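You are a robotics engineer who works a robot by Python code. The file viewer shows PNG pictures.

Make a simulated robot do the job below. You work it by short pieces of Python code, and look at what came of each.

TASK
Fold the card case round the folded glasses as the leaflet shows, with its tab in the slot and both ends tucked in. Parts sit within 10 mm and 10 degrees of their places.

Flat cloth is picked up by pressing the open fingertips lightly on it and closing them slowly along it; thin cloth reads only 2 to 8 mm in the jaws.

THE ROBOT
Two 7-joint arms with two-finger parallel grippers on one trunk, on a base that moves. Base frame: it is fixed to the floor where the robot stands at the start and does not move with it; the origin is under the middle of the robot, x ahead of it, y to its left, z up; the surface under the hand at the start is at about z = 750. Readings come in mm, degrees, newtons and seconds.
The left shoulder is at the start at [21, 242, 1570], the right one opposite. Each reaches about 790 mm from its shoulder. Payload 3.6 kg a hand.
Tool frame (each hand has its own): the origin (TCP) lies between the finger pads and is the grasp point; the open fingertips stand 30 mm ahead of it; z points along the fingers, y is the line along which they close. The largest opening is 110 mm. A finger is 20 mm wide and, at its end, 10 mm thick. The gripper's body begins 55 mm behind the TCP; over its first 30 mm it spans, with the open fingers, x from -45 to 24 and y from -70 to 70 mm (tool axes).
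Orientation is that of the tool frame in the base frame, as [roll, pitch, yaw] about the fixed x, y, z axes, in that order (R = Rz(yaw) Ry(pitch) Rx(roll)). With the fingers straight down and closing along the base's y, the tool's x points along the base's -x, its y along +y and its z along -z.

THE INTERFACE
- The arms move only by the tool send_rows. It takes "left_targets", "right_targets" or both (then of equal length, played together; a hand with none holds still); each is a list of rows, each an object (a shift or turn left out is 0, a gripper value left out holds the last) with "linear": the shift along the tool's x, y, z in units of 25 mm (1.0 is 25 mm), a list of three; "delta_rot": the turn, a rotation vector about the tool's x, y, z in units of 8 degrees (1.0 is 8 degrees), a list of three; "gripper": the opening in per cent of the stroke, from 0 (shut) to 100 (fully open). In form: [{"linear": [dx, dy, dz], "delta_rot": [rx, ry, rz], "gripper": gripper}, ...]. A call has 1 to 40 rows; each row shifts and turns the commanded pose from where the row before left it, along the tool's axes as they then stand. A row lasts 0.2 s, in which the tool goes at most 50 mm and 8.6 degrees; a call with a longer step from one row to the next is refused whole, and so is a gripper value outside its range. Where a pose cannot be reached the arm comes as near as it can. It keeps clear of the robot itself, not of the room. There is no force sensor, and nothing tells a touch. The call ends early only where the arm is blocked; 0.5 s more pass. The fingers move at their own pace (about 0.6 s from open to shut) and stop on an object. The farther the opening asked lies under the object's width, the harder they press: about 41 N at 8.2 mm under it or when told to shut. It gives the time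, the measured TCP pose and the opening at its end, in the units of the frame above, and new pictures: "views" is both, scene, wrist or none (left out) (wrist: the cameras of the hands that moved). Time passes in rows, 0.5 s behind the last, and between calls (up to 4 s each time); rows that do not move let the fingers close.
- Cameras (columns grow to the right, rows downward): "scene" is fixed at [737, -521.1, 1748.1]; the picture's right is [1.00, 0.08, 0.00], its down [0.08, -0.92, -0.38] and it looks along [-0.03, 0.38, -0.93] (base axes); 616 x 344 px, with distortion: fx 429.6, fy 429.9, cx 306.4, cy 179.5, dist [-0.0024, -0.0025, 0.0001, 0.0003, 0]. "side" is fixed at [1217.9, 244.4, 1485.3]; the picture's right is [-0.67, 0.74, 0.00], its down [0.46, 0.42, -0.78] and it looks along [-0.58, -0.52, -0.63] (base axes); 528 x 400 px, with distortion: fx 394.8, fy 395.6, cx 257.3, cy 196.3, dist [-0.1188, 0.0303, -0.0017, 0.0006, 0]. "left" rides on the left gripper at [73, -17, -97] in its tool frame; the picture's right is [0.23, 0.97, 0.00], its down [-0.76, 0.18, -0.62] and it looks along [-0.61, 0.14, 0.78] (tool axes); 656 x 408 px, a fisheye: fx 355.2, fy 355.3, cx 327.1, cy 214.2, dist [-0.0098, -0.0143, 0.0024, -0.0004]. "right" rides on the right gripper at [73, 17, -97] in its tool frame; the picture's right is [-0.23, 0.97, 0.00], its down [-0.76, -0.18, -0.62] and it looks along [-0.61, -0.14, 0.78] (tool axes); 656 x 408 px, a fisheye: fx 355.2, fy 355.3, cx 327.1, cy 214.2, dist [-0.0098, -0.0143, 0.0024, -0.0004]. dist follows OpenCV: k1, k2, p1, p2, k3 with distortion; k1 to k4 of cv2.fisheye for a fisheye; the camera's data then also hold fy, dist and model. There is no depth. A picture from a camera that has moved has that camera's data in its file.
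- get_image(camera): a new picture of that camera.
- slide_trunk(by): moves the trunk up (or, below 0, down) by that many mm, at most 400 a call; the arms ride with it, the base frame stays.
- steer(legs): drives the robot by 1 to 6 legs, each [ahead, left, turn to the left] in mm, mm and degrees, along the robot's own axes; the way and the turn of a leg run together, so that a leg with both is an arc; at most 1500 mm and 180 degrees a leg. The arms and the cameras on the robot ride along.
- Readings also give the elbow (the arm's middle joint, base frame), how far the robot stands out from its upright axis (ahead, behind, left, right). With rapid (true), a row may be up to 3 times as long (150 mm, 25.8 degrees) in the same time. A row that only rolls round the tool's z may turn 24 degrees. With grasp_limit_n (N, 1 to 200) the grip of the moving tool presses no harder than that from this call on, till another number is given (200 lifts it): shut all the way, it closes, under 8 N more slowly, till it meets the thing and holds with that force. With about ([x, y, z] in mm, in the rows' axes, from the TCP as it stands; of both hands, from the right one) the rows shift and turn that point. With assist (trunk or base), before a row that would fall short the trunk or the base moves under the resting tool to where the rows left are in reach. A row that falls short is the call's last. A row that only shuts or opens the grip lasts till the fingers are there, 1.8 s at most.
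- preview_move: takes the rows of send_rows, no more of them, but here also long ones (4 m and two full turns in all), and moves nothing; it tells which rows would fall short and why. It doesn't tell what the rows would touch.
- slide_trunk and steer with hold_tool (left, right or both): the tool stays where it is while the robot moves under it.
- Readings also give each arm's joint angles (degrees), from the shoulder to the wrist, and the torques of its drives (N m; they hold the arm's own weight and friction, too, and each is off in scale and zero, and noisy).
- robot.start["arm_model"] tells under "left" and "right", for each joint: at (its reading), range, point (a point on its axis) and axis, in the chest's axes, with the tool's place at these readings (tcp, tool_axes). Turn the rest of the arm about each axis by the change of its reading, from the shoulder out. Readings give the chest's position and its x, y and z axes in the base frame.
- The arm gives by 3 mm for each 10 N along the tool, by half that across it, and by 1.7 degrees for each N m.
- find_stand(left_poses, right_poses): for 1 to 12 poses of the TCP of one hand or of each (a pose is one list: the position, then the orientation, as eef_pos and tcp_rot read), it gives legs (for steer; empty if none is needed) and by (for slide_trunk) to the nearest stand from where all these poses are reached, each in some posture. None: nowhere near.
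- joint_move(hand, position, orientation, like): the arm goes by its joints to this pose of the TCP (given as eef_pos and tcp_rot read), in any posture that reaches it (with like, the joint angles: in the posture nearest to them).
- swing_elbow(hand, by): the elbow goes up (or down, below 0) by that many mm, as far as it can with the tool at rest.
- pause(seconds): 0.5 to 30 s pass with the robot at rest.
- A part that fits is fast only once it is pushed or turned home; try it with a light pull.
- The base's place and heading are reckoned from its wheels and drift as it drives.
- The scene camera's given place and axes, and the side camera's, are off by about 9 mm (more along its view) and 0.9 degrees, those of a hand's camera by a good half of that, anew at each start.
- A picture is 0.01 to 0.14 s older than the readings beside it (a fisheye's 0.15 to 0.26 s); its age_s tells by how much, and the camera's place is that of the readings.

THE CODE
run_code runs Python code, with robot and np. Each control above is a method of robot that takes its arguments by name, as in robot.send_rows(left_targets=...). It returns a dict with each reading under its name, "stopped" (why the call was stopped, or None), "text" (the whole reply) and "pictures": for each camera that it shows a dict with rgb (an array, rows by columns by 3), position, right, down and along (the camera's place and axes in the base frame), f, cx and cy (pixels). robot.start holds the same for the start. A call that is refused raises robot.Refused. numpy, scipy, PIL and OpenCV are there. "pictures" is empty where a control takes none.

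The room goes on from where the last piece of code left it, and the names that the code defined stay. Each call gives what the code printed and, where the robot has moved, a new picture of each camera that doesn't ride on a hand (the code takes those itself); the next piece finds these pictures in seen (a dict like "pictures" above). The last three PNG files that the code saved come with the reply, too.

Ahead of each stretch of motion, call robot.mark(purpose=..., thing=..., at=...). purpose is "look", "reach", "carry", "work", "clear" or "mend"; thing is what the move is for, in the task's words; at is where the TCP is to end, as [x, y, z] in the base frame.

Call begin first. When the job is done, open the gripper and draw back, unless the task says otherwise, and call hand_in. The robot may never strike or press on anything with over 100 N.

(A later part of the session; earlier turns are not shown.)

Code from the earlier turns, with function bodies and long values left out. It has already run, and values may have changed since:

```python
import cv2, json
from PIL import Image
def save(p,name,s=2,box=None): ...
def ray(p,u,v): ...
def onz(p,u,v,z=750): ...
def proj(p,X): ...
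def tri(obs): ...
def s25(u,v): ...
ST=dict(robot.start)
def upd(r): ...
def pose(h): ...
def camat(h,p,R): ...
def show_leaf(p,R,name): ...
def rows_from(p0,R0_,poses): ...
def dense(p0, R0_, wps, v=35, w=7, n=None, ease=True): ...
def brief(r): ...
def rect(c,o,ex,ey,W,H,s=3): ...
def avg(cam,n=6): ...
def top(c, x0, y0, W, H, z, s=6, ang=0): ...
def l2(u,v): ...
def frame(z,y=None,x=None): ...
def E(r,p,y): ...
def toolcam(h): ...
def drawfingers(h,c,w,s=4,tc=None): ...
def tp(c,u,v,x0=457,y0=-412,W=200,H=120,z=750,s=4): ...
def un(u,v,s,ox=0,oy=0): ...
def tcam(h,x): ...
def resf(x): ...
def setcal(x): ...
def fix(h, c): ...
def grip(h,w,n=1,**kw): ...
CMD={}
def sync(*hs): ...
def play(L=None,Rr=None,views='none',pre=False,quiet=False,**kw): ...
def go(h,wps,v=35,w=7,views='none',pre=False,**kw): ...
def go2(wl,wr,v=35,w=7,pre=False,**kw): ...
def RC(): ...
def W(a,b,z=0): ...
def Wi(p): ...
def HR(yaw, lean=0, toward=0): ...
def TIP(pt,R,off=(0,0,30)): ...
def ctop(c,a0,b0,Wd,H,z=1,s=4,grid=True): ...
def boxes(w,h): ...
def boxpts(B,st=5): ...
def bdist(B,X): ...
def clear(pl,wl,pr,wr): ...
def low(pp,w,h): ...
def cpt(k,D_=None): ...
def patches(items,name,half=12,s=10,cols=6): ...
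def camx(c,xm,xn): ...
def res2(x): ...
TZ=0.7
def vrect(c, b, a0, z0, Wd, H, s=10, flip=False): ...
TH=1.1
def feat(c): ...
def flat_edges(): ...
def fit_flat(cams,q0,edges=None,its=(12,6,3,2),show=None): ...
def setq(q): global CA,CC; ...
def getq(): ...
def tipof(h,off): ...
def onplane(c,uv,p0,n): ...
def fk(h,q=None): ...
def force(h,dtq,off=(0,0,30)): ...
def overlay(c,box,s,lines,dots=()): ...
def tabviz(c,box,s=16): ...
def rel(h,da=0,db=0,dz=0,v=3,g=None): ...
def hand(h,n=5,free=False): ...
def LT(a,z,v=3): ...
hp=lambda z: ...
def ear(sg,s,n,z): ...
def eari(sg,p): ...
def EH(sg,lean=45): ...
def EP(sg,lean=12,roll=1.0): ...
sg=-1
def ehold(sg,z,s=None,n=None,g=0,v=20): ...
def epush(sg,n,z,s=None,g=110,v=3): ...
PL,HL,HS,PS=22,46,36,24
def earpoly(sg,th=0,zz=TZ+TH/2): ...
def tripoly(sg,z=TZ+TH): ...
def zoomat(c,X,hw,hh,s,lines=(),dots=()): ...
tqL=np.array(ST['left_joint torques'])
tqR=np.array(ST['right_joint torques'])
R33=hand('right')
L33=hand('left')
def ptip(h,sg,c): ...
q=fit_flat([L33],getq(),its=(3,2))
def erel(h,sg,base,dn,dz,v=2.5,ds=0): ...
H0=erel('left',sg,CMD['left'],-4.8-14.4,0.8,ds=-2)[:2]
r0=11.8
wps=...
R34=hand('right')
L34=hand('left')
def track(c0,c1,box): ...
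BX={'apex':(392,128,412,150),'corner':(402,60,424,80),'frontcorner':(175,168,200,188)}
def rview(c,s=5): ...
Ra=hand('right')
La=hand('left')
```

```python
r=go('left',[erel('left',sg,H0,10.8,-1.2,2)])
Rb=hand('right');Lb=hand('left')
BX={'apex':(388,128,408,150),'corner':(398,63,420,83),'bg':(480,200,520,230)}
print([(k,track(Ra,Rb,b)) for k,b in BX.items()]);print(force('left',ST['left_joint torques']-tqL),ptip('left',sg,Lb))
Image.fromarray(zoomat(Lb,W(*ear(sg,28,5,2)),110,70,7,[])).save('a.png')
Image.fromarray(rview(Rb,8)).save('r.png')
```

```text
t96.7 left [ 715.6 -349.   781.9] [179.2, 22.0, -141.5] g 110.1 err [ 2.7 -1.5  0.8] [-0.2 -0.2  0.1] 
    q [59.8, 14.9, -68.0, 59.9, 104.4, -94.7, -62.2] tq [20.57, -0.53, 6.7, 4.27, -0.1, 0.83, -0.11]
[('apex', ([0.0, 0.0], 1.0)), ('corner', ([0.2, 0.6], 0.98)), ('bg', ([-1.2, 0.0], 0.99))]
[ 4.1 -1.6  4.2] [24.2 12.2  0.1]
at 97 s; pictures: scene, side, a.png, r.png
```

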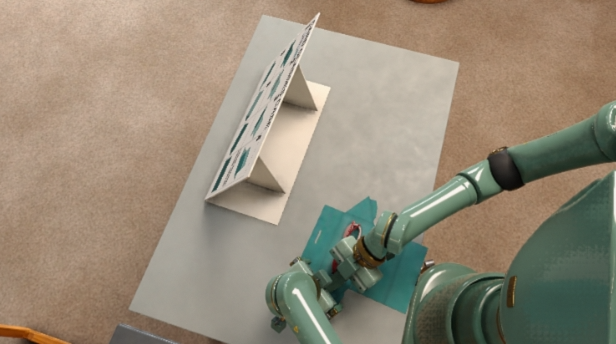

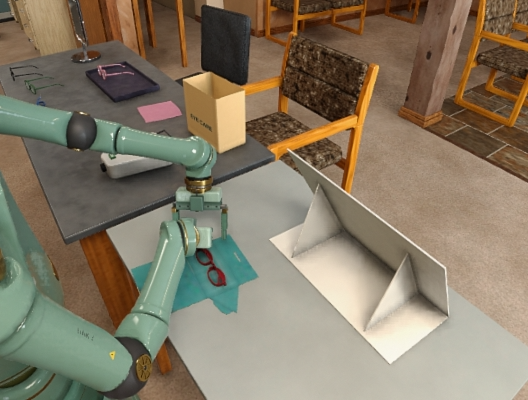

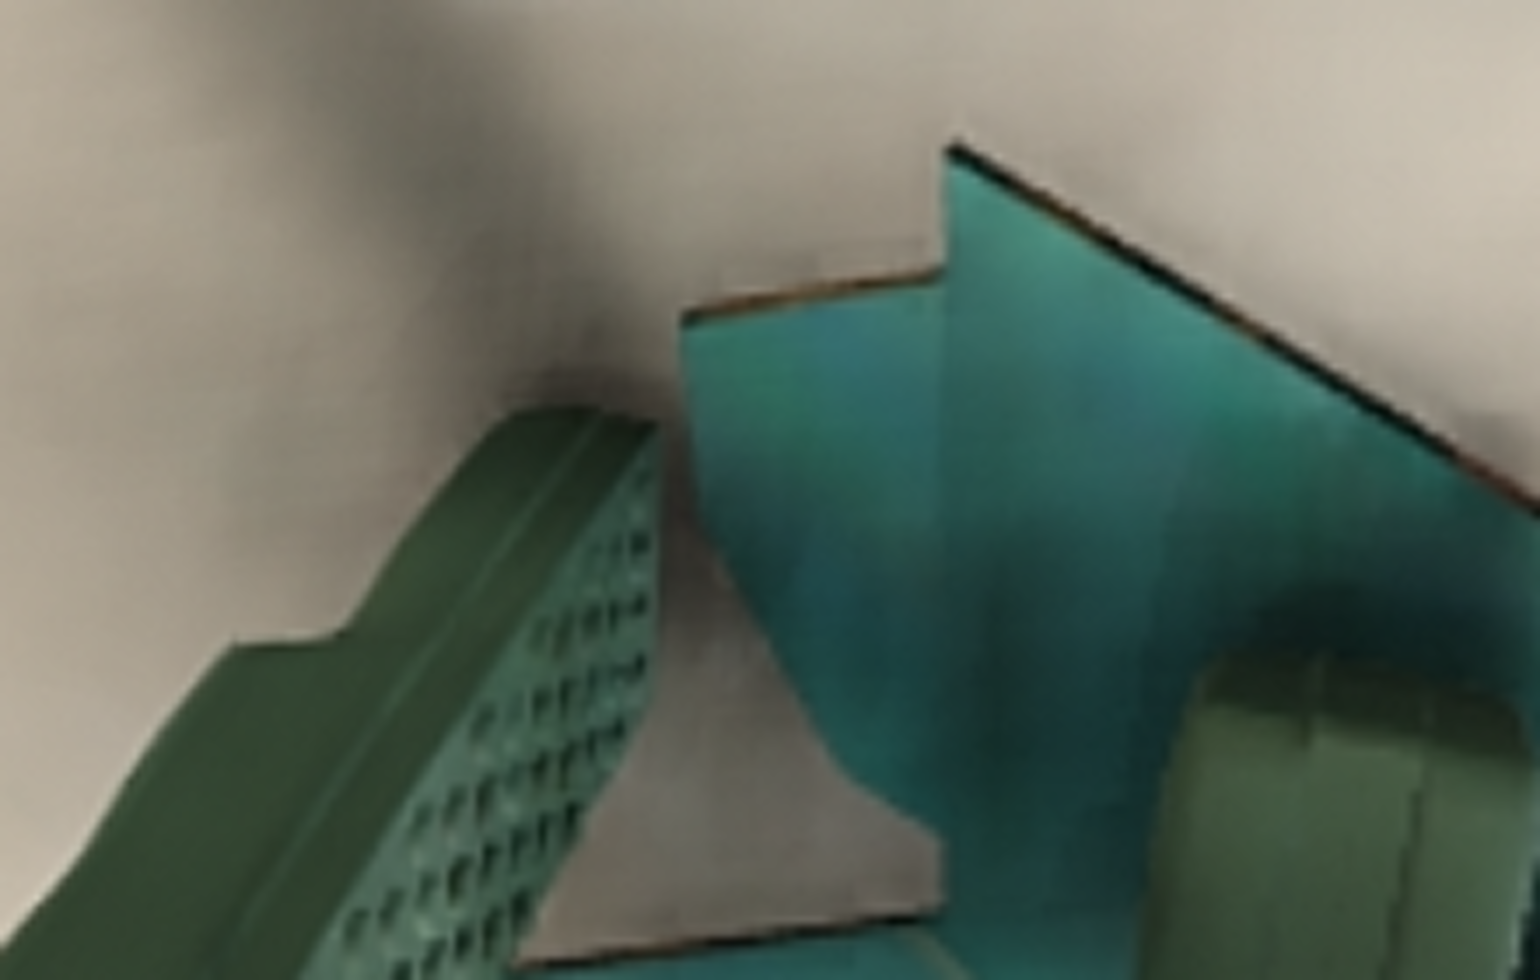

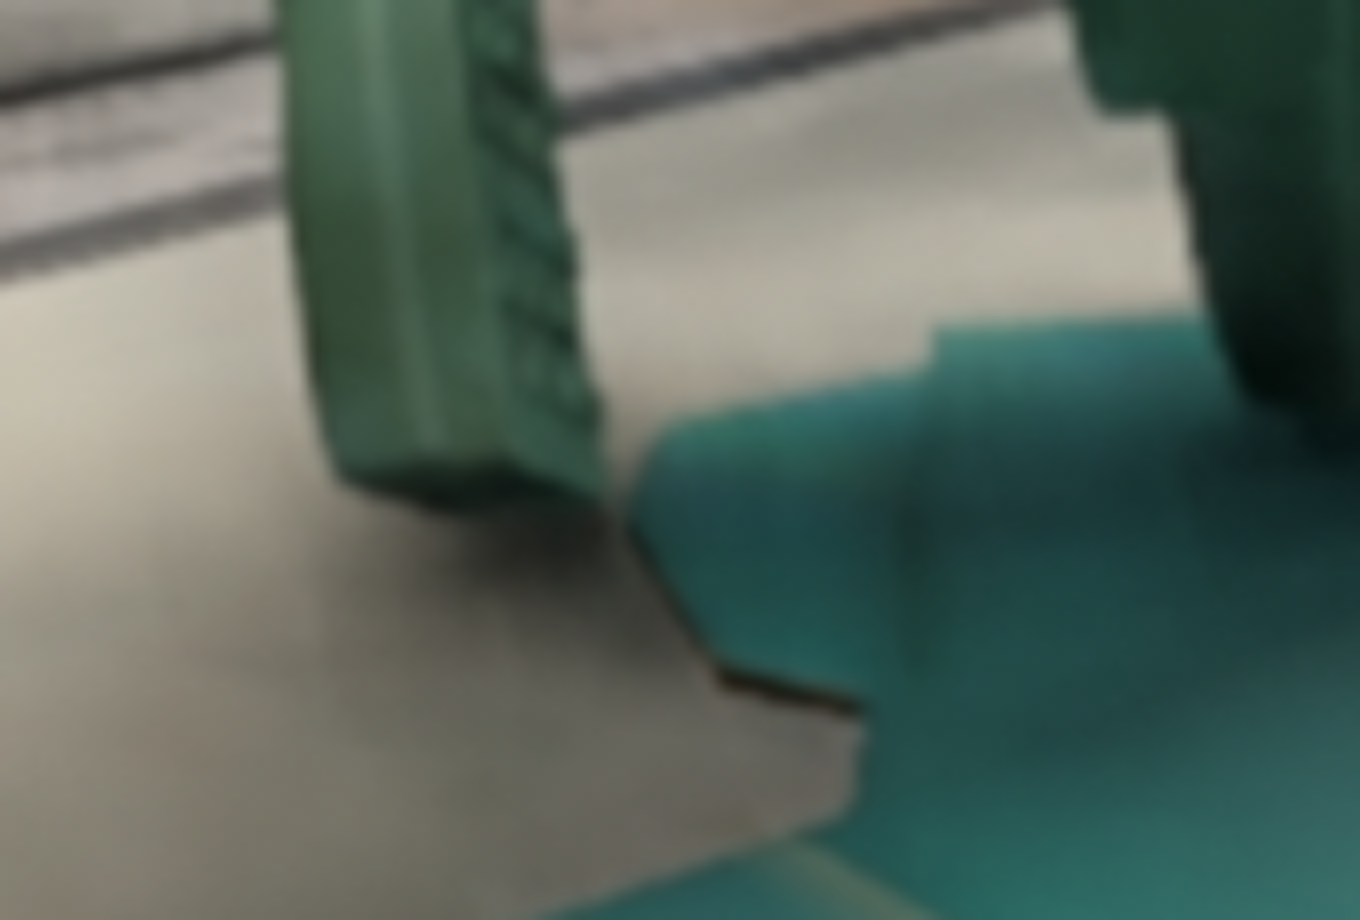

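```python
r=go('left',[erel('left',sg,H0,8.8,-0.4,2)])
Rc_=hand('right');Lc=hand('left')
print([(k,track(Ra,Rc_,b)) for k,b in BX.items()]);print(force('left',ST['left_joint torques']-tqL),ptip('left',sg,Lc))
Image.fromarray(zoomat(Lc,W(*ear(sg,24,8,2)),55,35,14,[])).save('a.png')
Image.fromarray(rview(Rc_,8)).save('r.png')
```

```text
t97.3 left [ 715.4 -348.9  781.9] [179.2, 22.0, -141.5] g 110.1 err [ 3.7 -3.  -0. ] [-0.2 -0.2  0.1] 
    q [59.9, 14.7, -68.0, 59.6, 104.4, -94.8, -62.2] tq [23.88, -1.13, 8.11, 4.7, -0.06, 1.17, -0.06]
[('apex', ([-0.4, 0.0], 1.0)), ('corner', ([-1.4, 0.2], 0.98)), ('bg', ([-4.8, 0.6], 0.92))]
[ 6.5 -1.3  0.1] [24.2 12.   0.1]
at 97 s; pictures: scene, side, a.png, r.png
```

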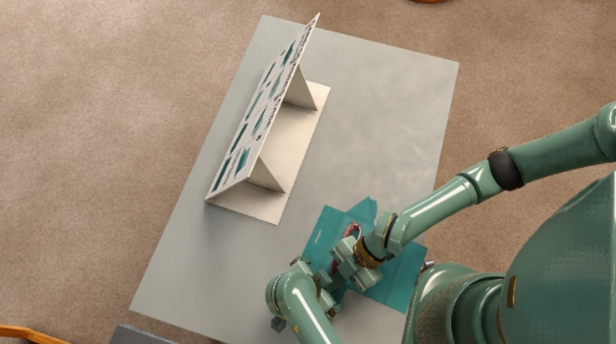

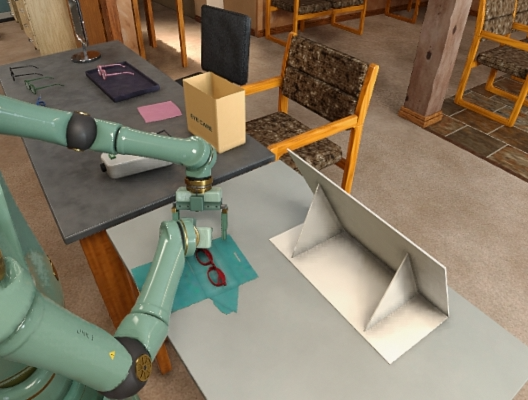

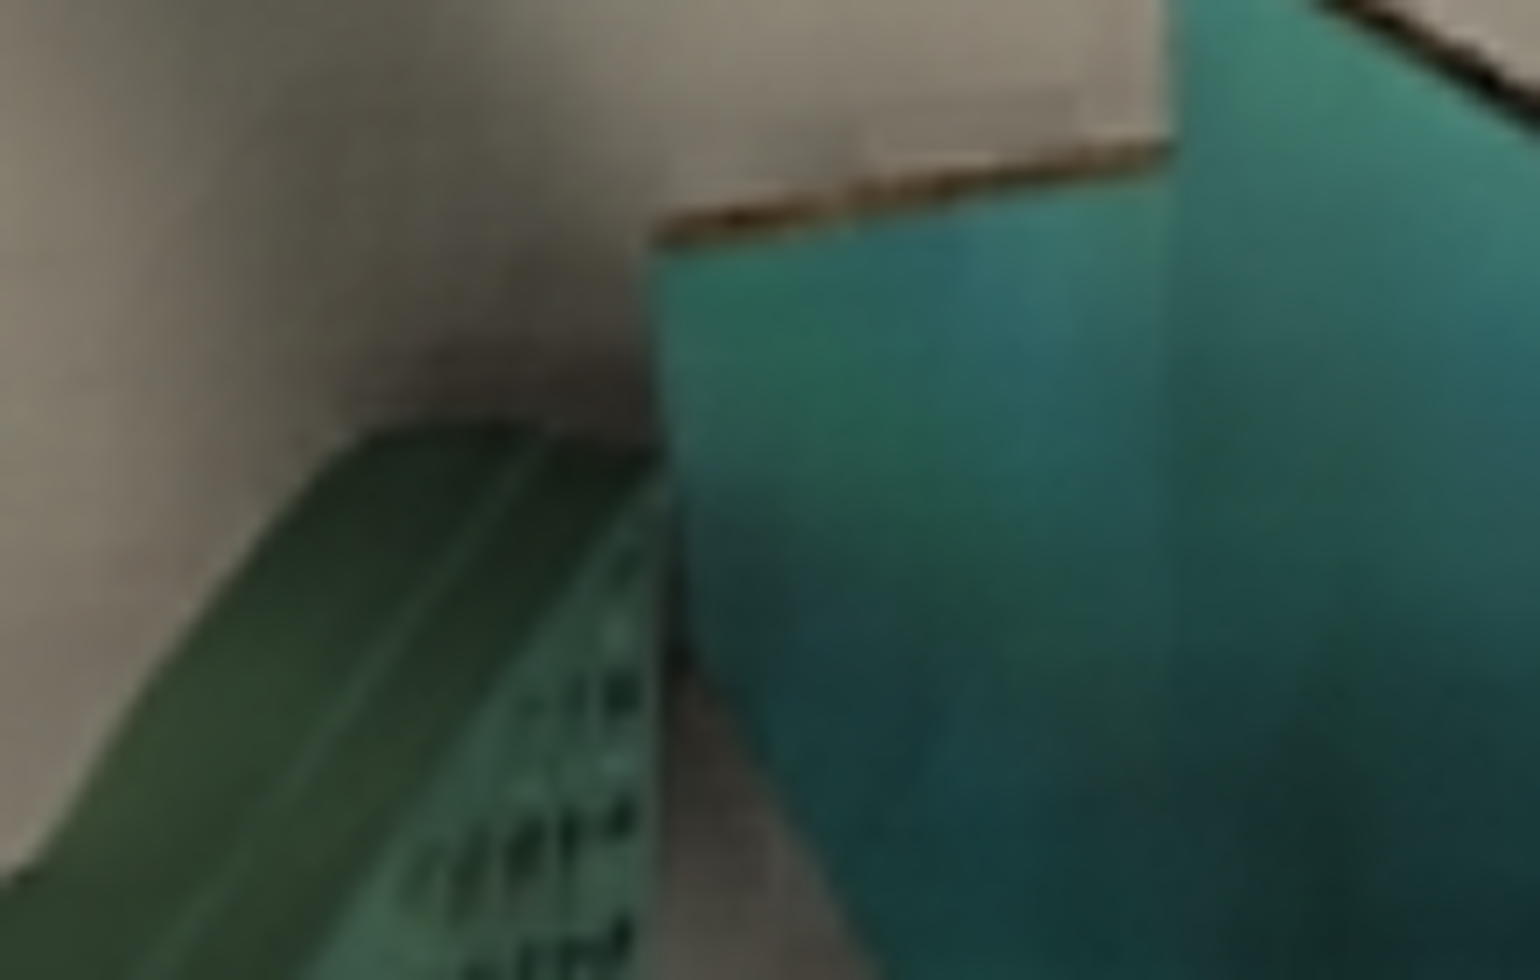

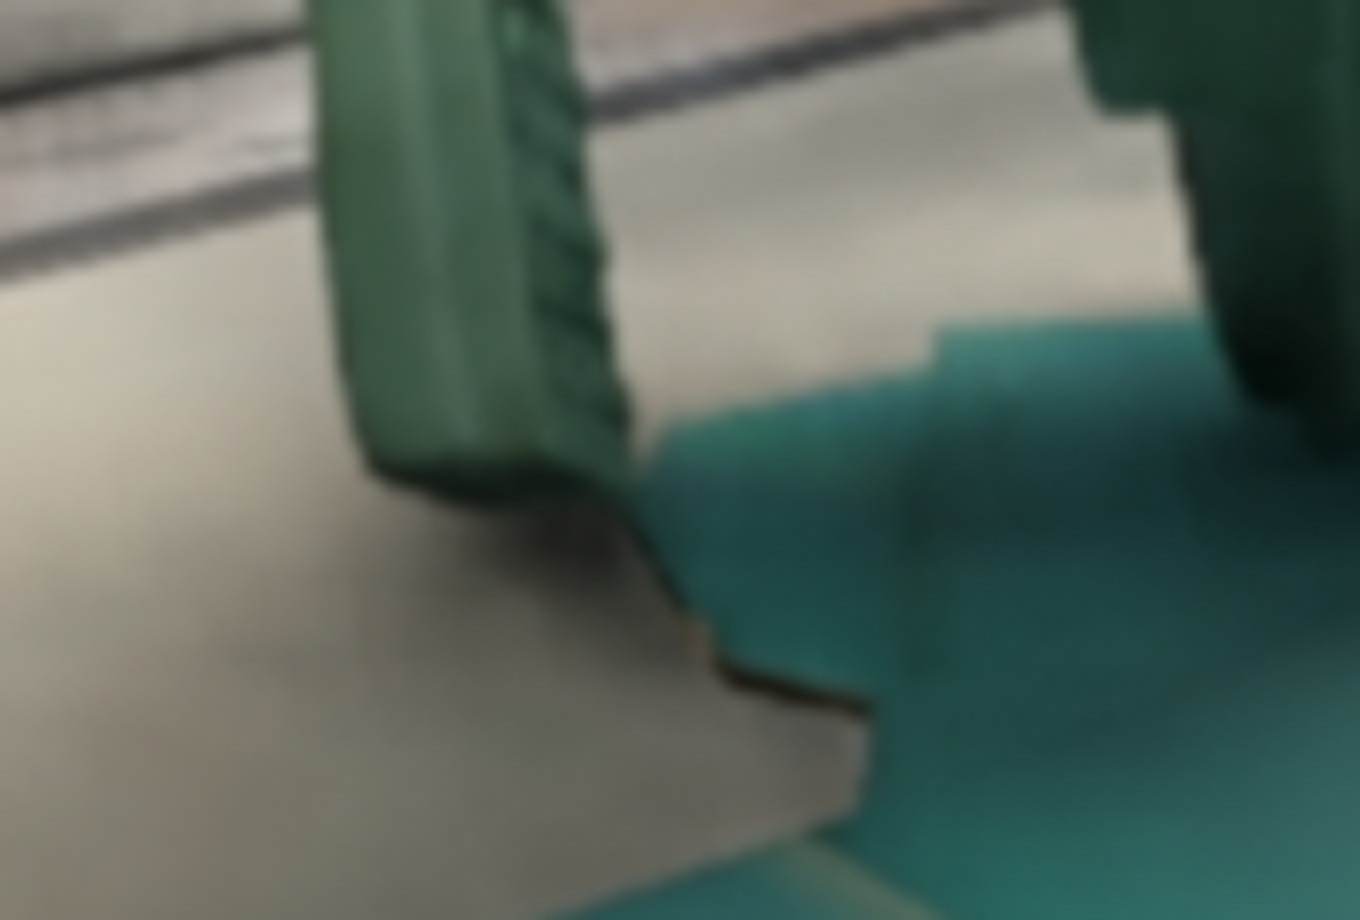

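```python
r=go('left',[erel('left',sg,H0,8.8,1.5,1.2),erel('left',sg,H0,8.4,4,1.5)])
Rd=hand('right');Ld=hand('left')
print([(k,track(Ra,Rd,b)) for k,b in BX.items()]);print(force('left',ST['left_joint torques']-tqL),ptip('left',sg,Ld))
Image.fromarray(zoomat(Ld,W(*ear(sg,24,8,2)),55,35,14,[])).save('a.png')
Image.fromarray(rview(Rd,8)).save('r.png')
```

```text
t98.5 left [ 712.6 -346.8  788.2] [178.8, 21.9, -141.8] g 110.1 err [ 1.2 -1.2  1.9] [ 0.   0.1 -0.1] 
    q [60.3, 14.8, -67.9, 60.0, 104.6, -95.1, -61.9] tq [21.31, -0.35, 6.62, 4.63, 0.48, 0.23, -0.04]
[('apex', ([-0.2, 0.0], 1.0)), ('corner', ([0.2, 0.2], 0.98)), ('bg', ([-12.4, 1.8], 0.74))]
[-0.6  0.3 -1.1] [24.1  7.9  5.2]
at 99 s; pictures: scene, side, a.png, r.png
```

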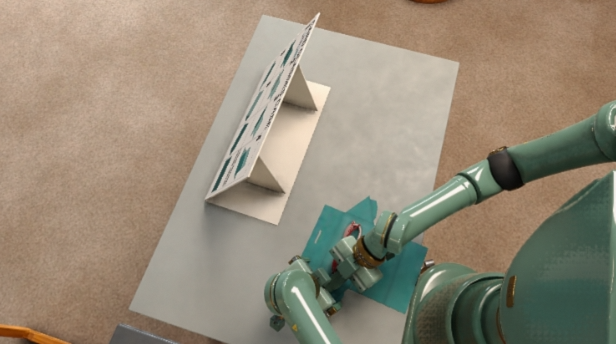

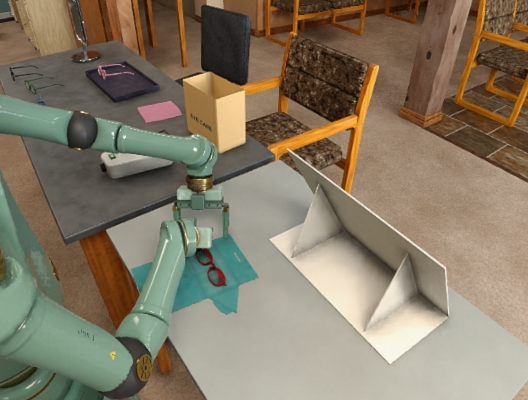

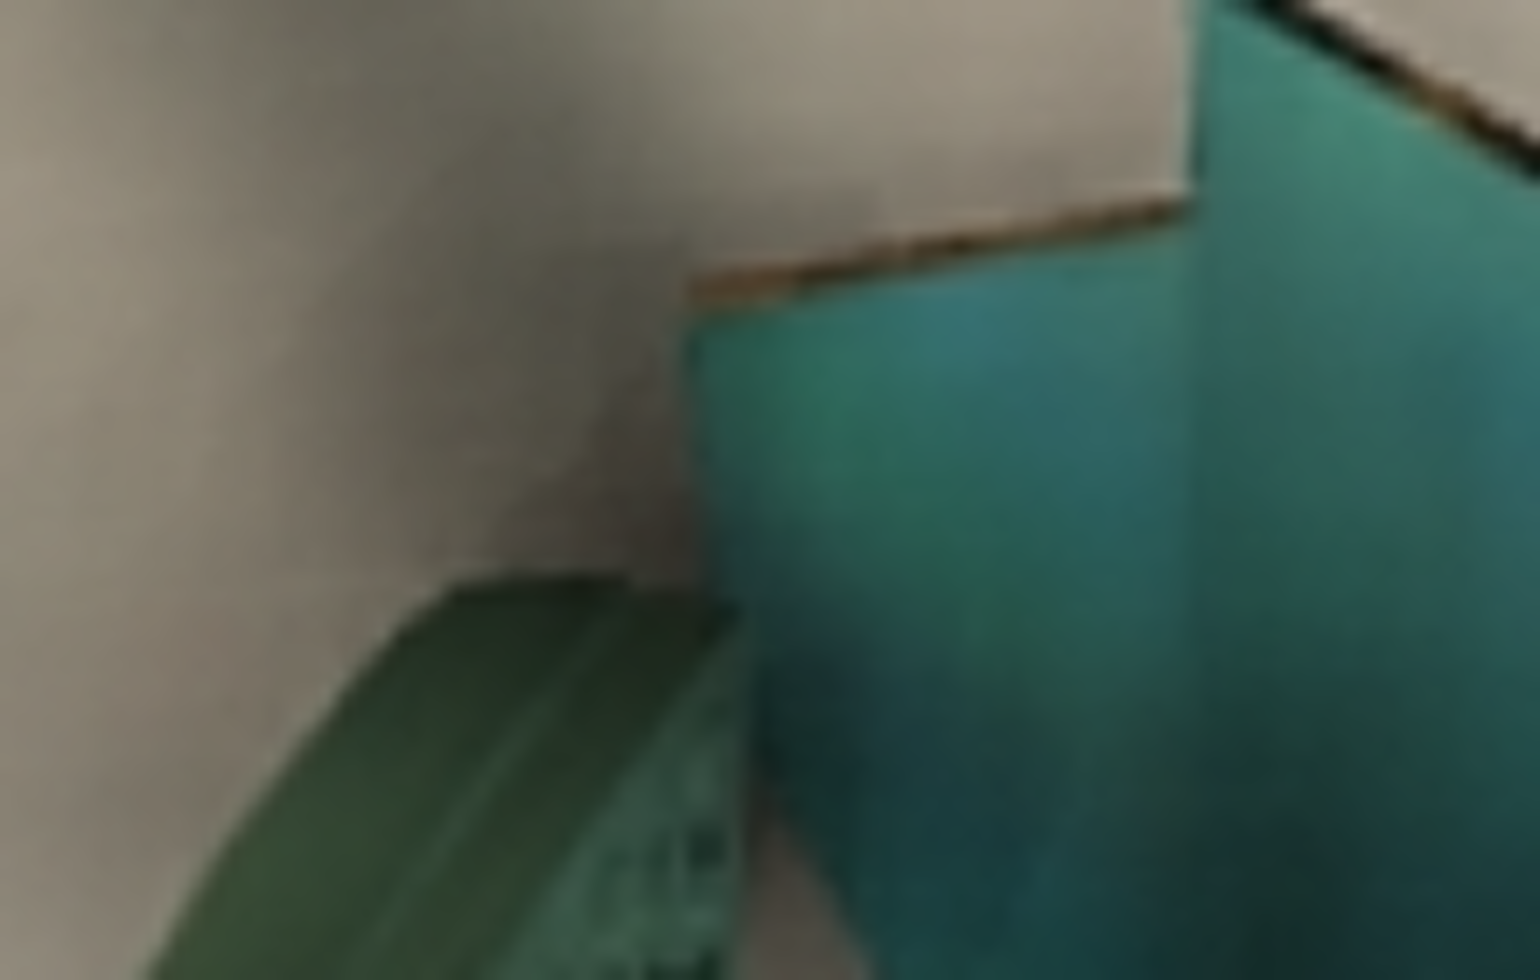

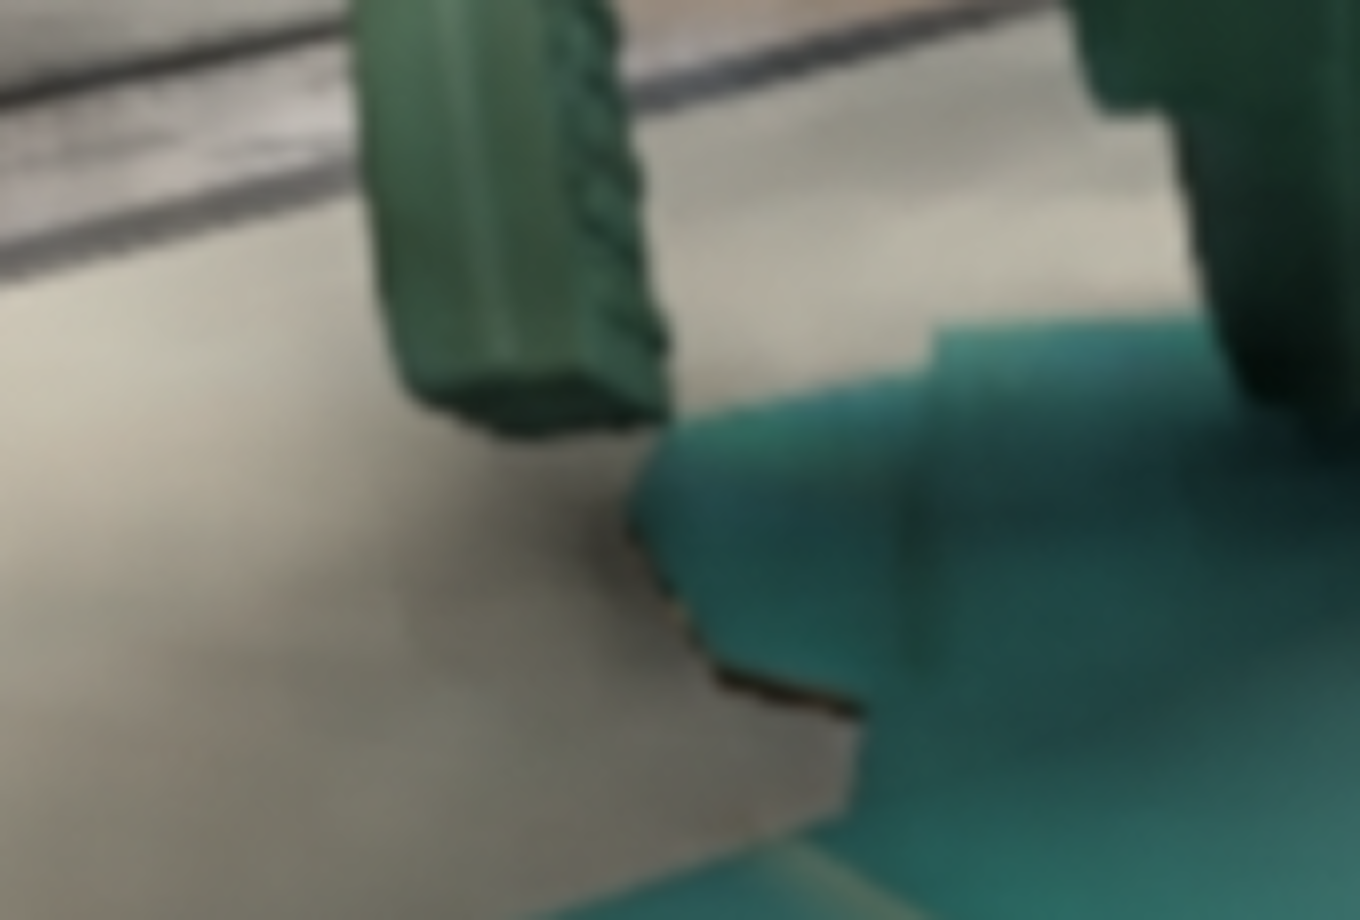

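```python
ims=[cv2.resize(c['rgb'][150:215,420:520],None,fx=7,fy=7,interpolation=cv2.INTER_CUBIC) for c in(Lc,Ld)]
ims2=[cv2.resize(c['rgb'][::-1,::-1][190:255,410:510],None,fx=7,fy=7,interpolation=cv2.INTER_CUBIC) for c in(Rc_,Rd)]
Image.fromarray(np.vstack([np.hstack(ims),np.hstack(ims2)])).save('a.png')
q=fit_flat([Lc],getq(),its=(4,2));setq(q)
for c in(L33,La,Lb,Lc,Ld):
    print([Wi(c['tp'][0]+c['tp'][1].apply(o)) for o in((10,-55,30),(10,-65,30),(10,55,30),(10,65,30))])
```

```text
fit [776.78, -257.8, -22.03] n 80 rms px 0.62
[array([  33. , -133.7,   -0.2]), array([  41.8, -138.5,   -0.4]), array([-63. , -80. ,   1.2]), array([-71.7, -75.2,   1.4])]
[array([  27.3, -132.6,    0.7]), array([  36. , -137.5,    0.6]), array([-68.7, -78.9,   2.2]), array([-77.4, -74. ,   2.3])]
[array([  25.7, -132.5,    0.1]), array([  34.5, -137.4,   -0. ]), array([-70.2, -78.8,   1.4]), array([-79. , -74. ,   1.5])]
[array([  25.5, -132.5,    0.1]), array([  34.3, -137.4,   -0. ]), array([-70.5, -78.8,   1.4]), array([-79.2, -73.9,   1.5])]
[array([  22. , -130.5,    5.2]), array([  30.7, -135.4,    5. ]), array([-73.9, -76.7,   7.3]), array([-82.6, -71.8,   7.5])]
at 99 s; pictures: a.png
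```

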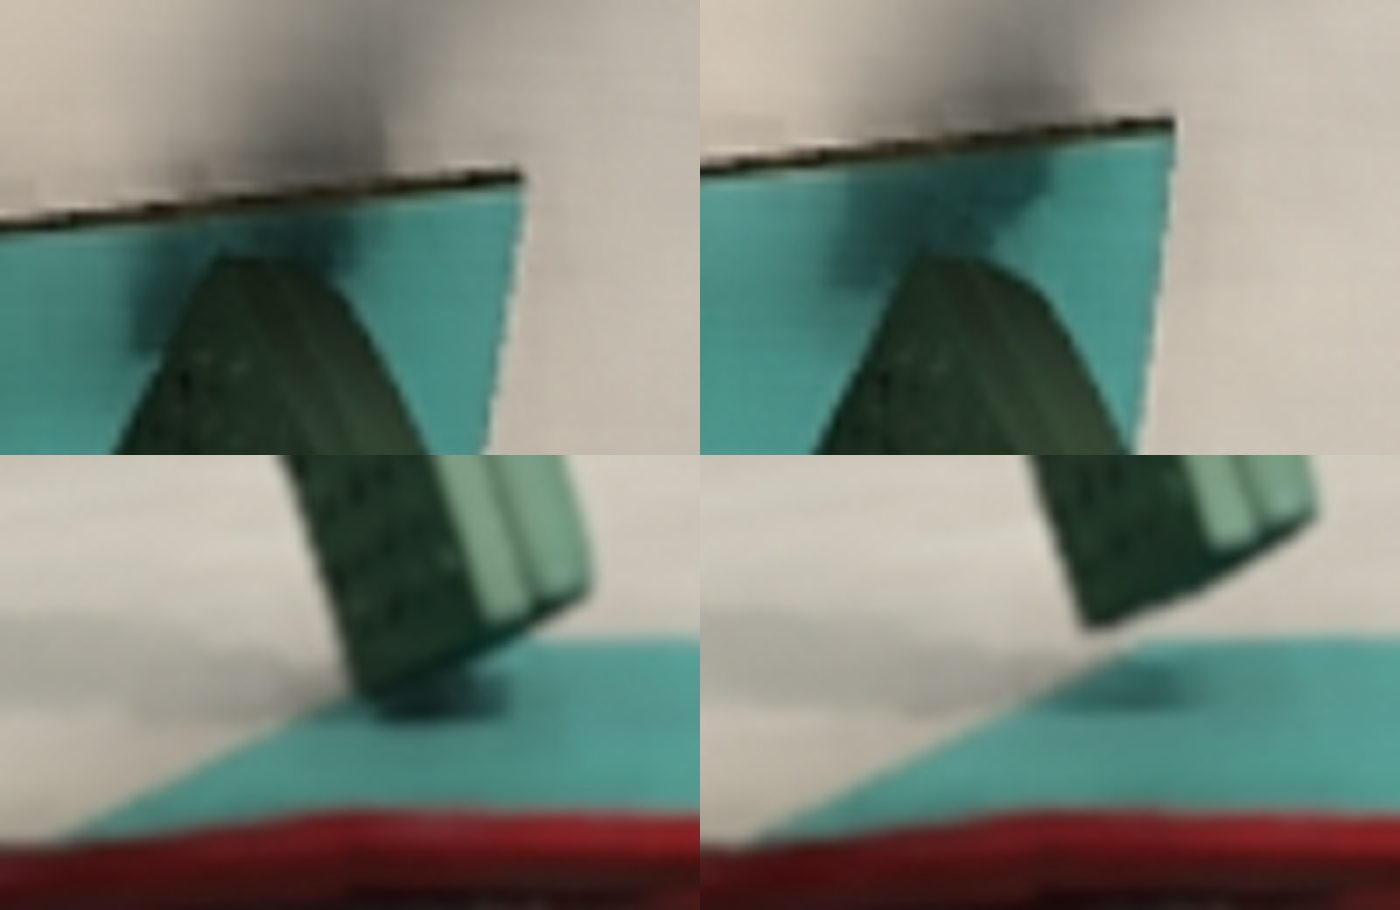

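```python
WP=72
def epush(sg,n,z,s=None,g=None,v=3,roll=1.3): R=EP(sg,PL,roll);return (TIP(ear(sg,s or PS,n,z),R,(10,sg*WP/2,30)),R,g,v)
def ptip(h,sg,c=None):
    p,R=c['tp'] if c else CMD[h];return eari(sg,Wi(p+R.apply((10,sg*ST[h+'_gripper_width']/2,30))))
print('cmd tip',ptip('left',sg),'meas',ptip('left',sg,Ld))
print(clear(epush(sg,15,.5)[:2],WP,CMD['right'],0),clear(epush(sg,-9,6)[:2],WP,CMD['right'],0))
r=go('left',[epush(sg,17,7,g=WP,v=5)])
r=go('left',[epush(sg,15.5,3,v=2),epush(sg,15,-0.8,v=2)])
Re=hand('right');Le=hand('left')
print([(k,track(Ra,Re,b)) for k,b in BX.items()]);print(force('left',ST['left_joint torques']-tqL),ptip('left',sg,Le))
Image.fromarray(zoomat(Le,W(*ear(sg,24,8,2)),55,35,14,[(earpoly(sg,0,TZ+TH),(255,0,0))])).save('a.png')
Image.fromarray(rview(Re,8)).save('r.png');save(Le,'l.png')
```

```text
cmd tip [24.6  9.9  3.8] meas [25.4 10.8  5.2]
[ 20.  39.  83. 109.  29.  25.  19.  11.] [ 22.  37.  81. 107.   8.   2.  18.  19.]
t100.4 left [ 728.3 -366.4  789.5] [178.7, 21.8, -142.3] g 72.1 err [ 0.6 -0.2  0.1] [-0.2  0.1  0.2] 
    q [58.3, 20.2, -68.3, 69.2, 104.6, -95.3, -58.6] tq [21.19, 0.32, 7.02, 4.57, 0.65, 0.1, -0.02]
t101.8 left [ 728.3 -364.9  782.1] [178.7, 21.9, -142.3] g 72.1 err [ 1.8 -0.2  0.5] [-0.1  0.   0.2] 
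    q [57.9, 19.4, -68.2, 67.4, 104.0, -94.6, -60.0] tq [20.62, -0.31, 6.92, 4.53, 0.57, 0.09, 0.01]
[('apex', ([-0.2, 0.0], 1.0)), ('corner', ([-0.2, 0.2], 0.97)), ('bg', ([0.4, 0.0], 0.95))]
[-1.6  0.6 -1.4] [25.3 15.8  0.4]
at 102 s; pictures: scene, side, a.png, r.png, l.png
```

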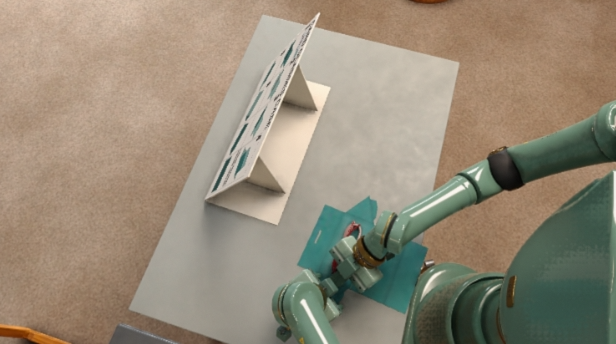

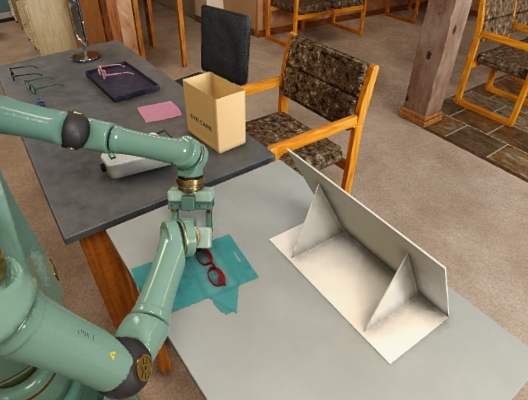

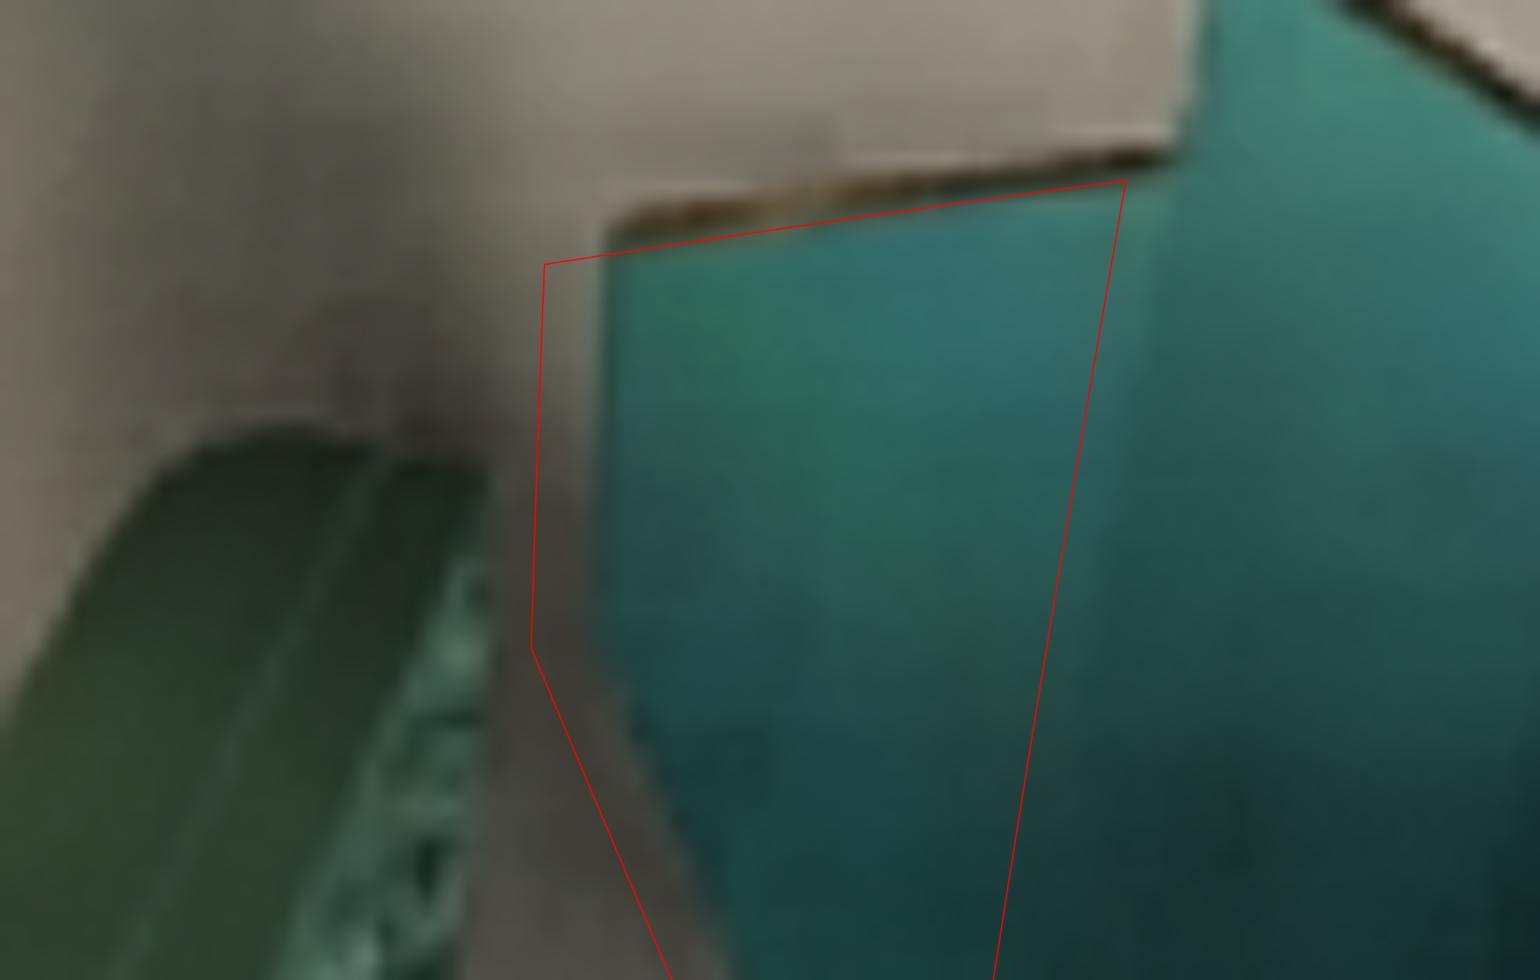

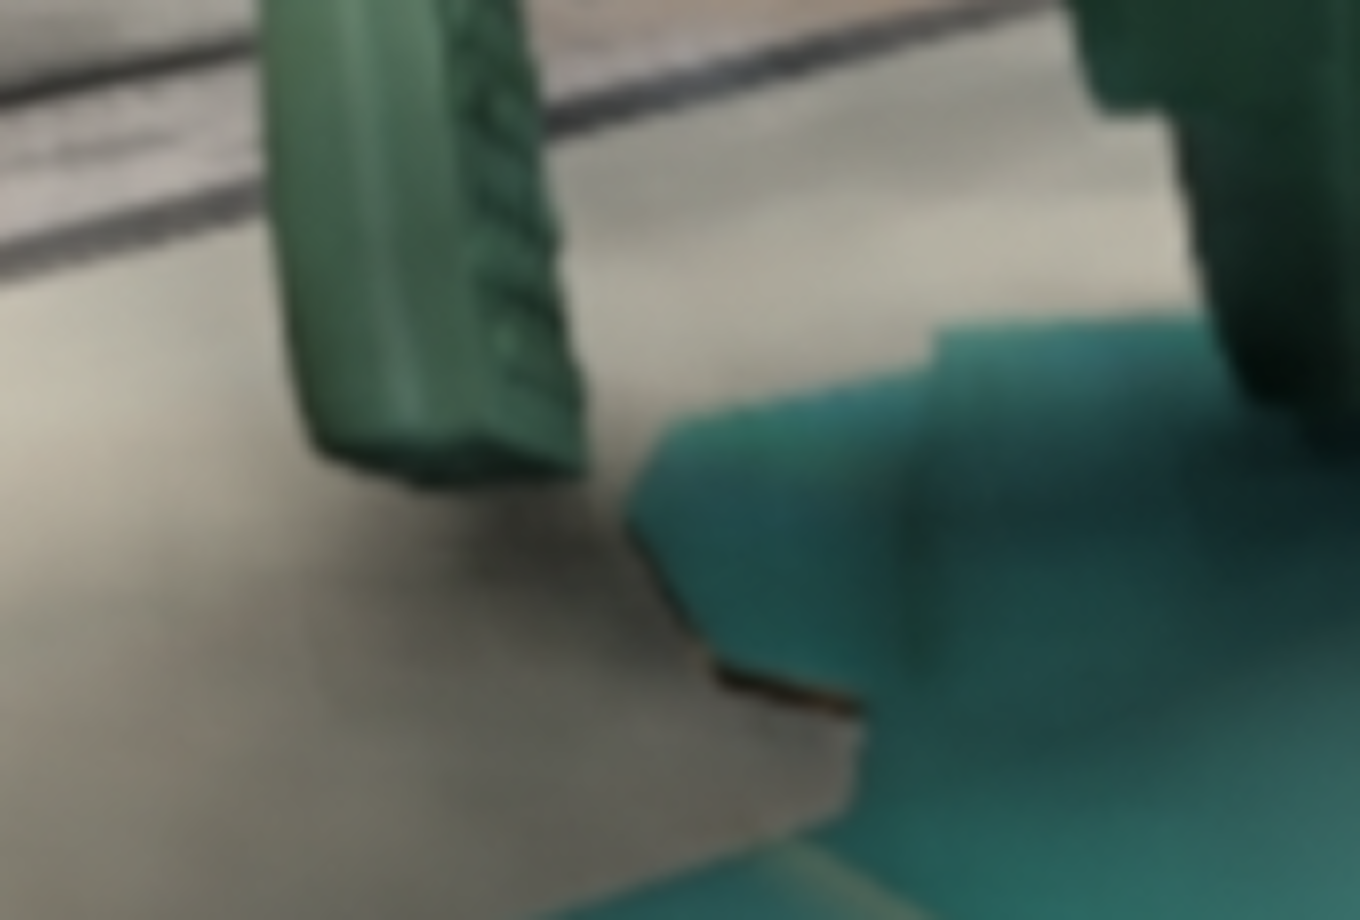

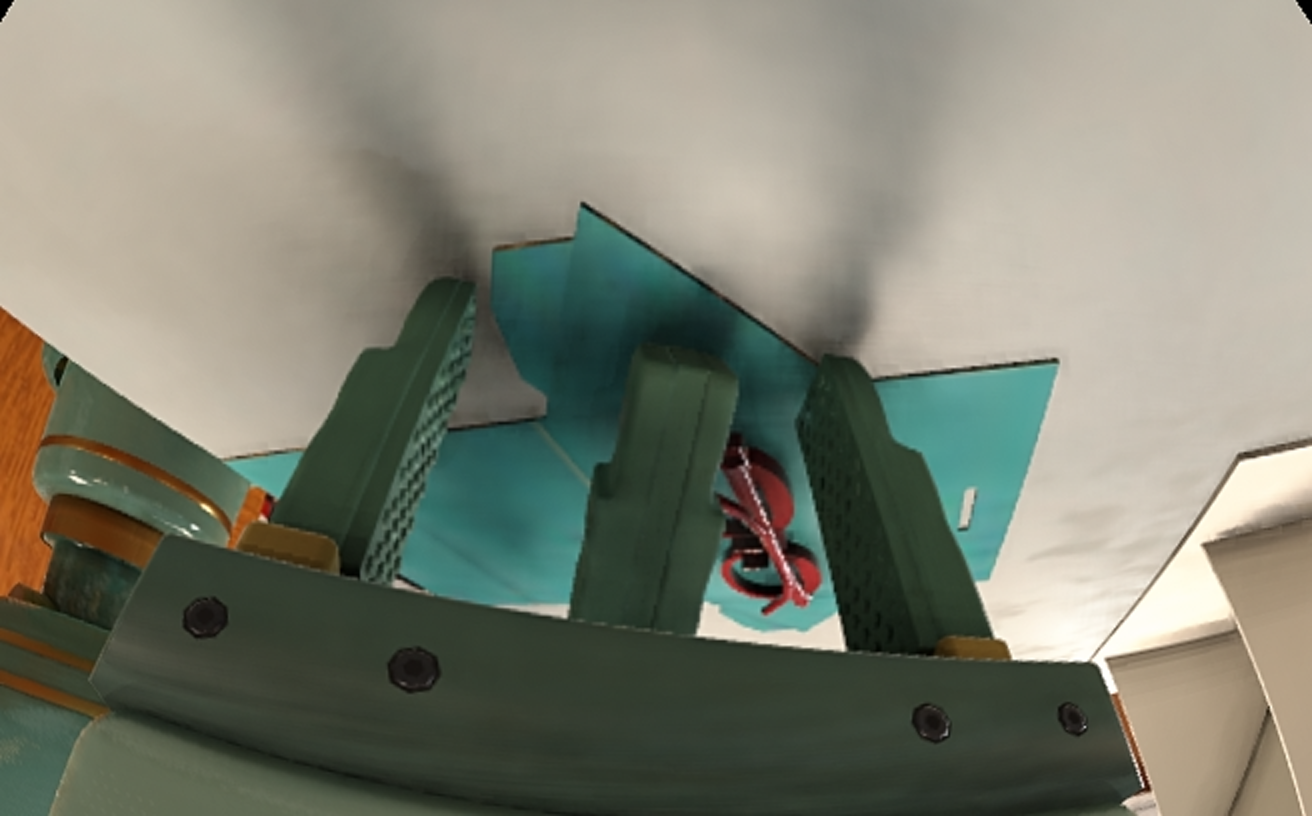

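```python
r=go('left',[epush(sg,12.6,-1.5,v=2),epush(sg,12.2,-4.2,v=2)])
Rf=hand('right');Lf=hand('left')
print([(k,track(Ra,Rf,b)) for k,b in BX.items()]);print(force('left',ST['left_joint torques']-tqL),ptip('left',sg,Lf))
Image.fromarray(zoomat(Lf,W(*ear(sg,24,8,2)),55,35,14,[])).save('a.png')
Image.fromarray(rview(Rf,8)).save('r.png')
```

```text
t102.7 left [ 726.4 -363.   781.8] [179.2, 22.0, -142.1] g 72.5 err [ 1.6 -0.5  3.6] [-0.4 -0.3  0.2] 
    q [58.2, 18.5, -68.2, 65.9, 104.2, -95.0, -60.3] tq [18.99, -0.53, 5.48, 2.88, -0.61, 0.68, -0.28]
[('apex', ([-0.6, 0.2], 1.0)), ('corner', ([0.2, 1.4], 0.97)), ('bg', ([-5.4, 0.6], 0.91))]
[ 4.8 -1.8  9.8] [24.3 13.9  0.7]
at 103 s; pictures: scene, side, a.png, r.png
```

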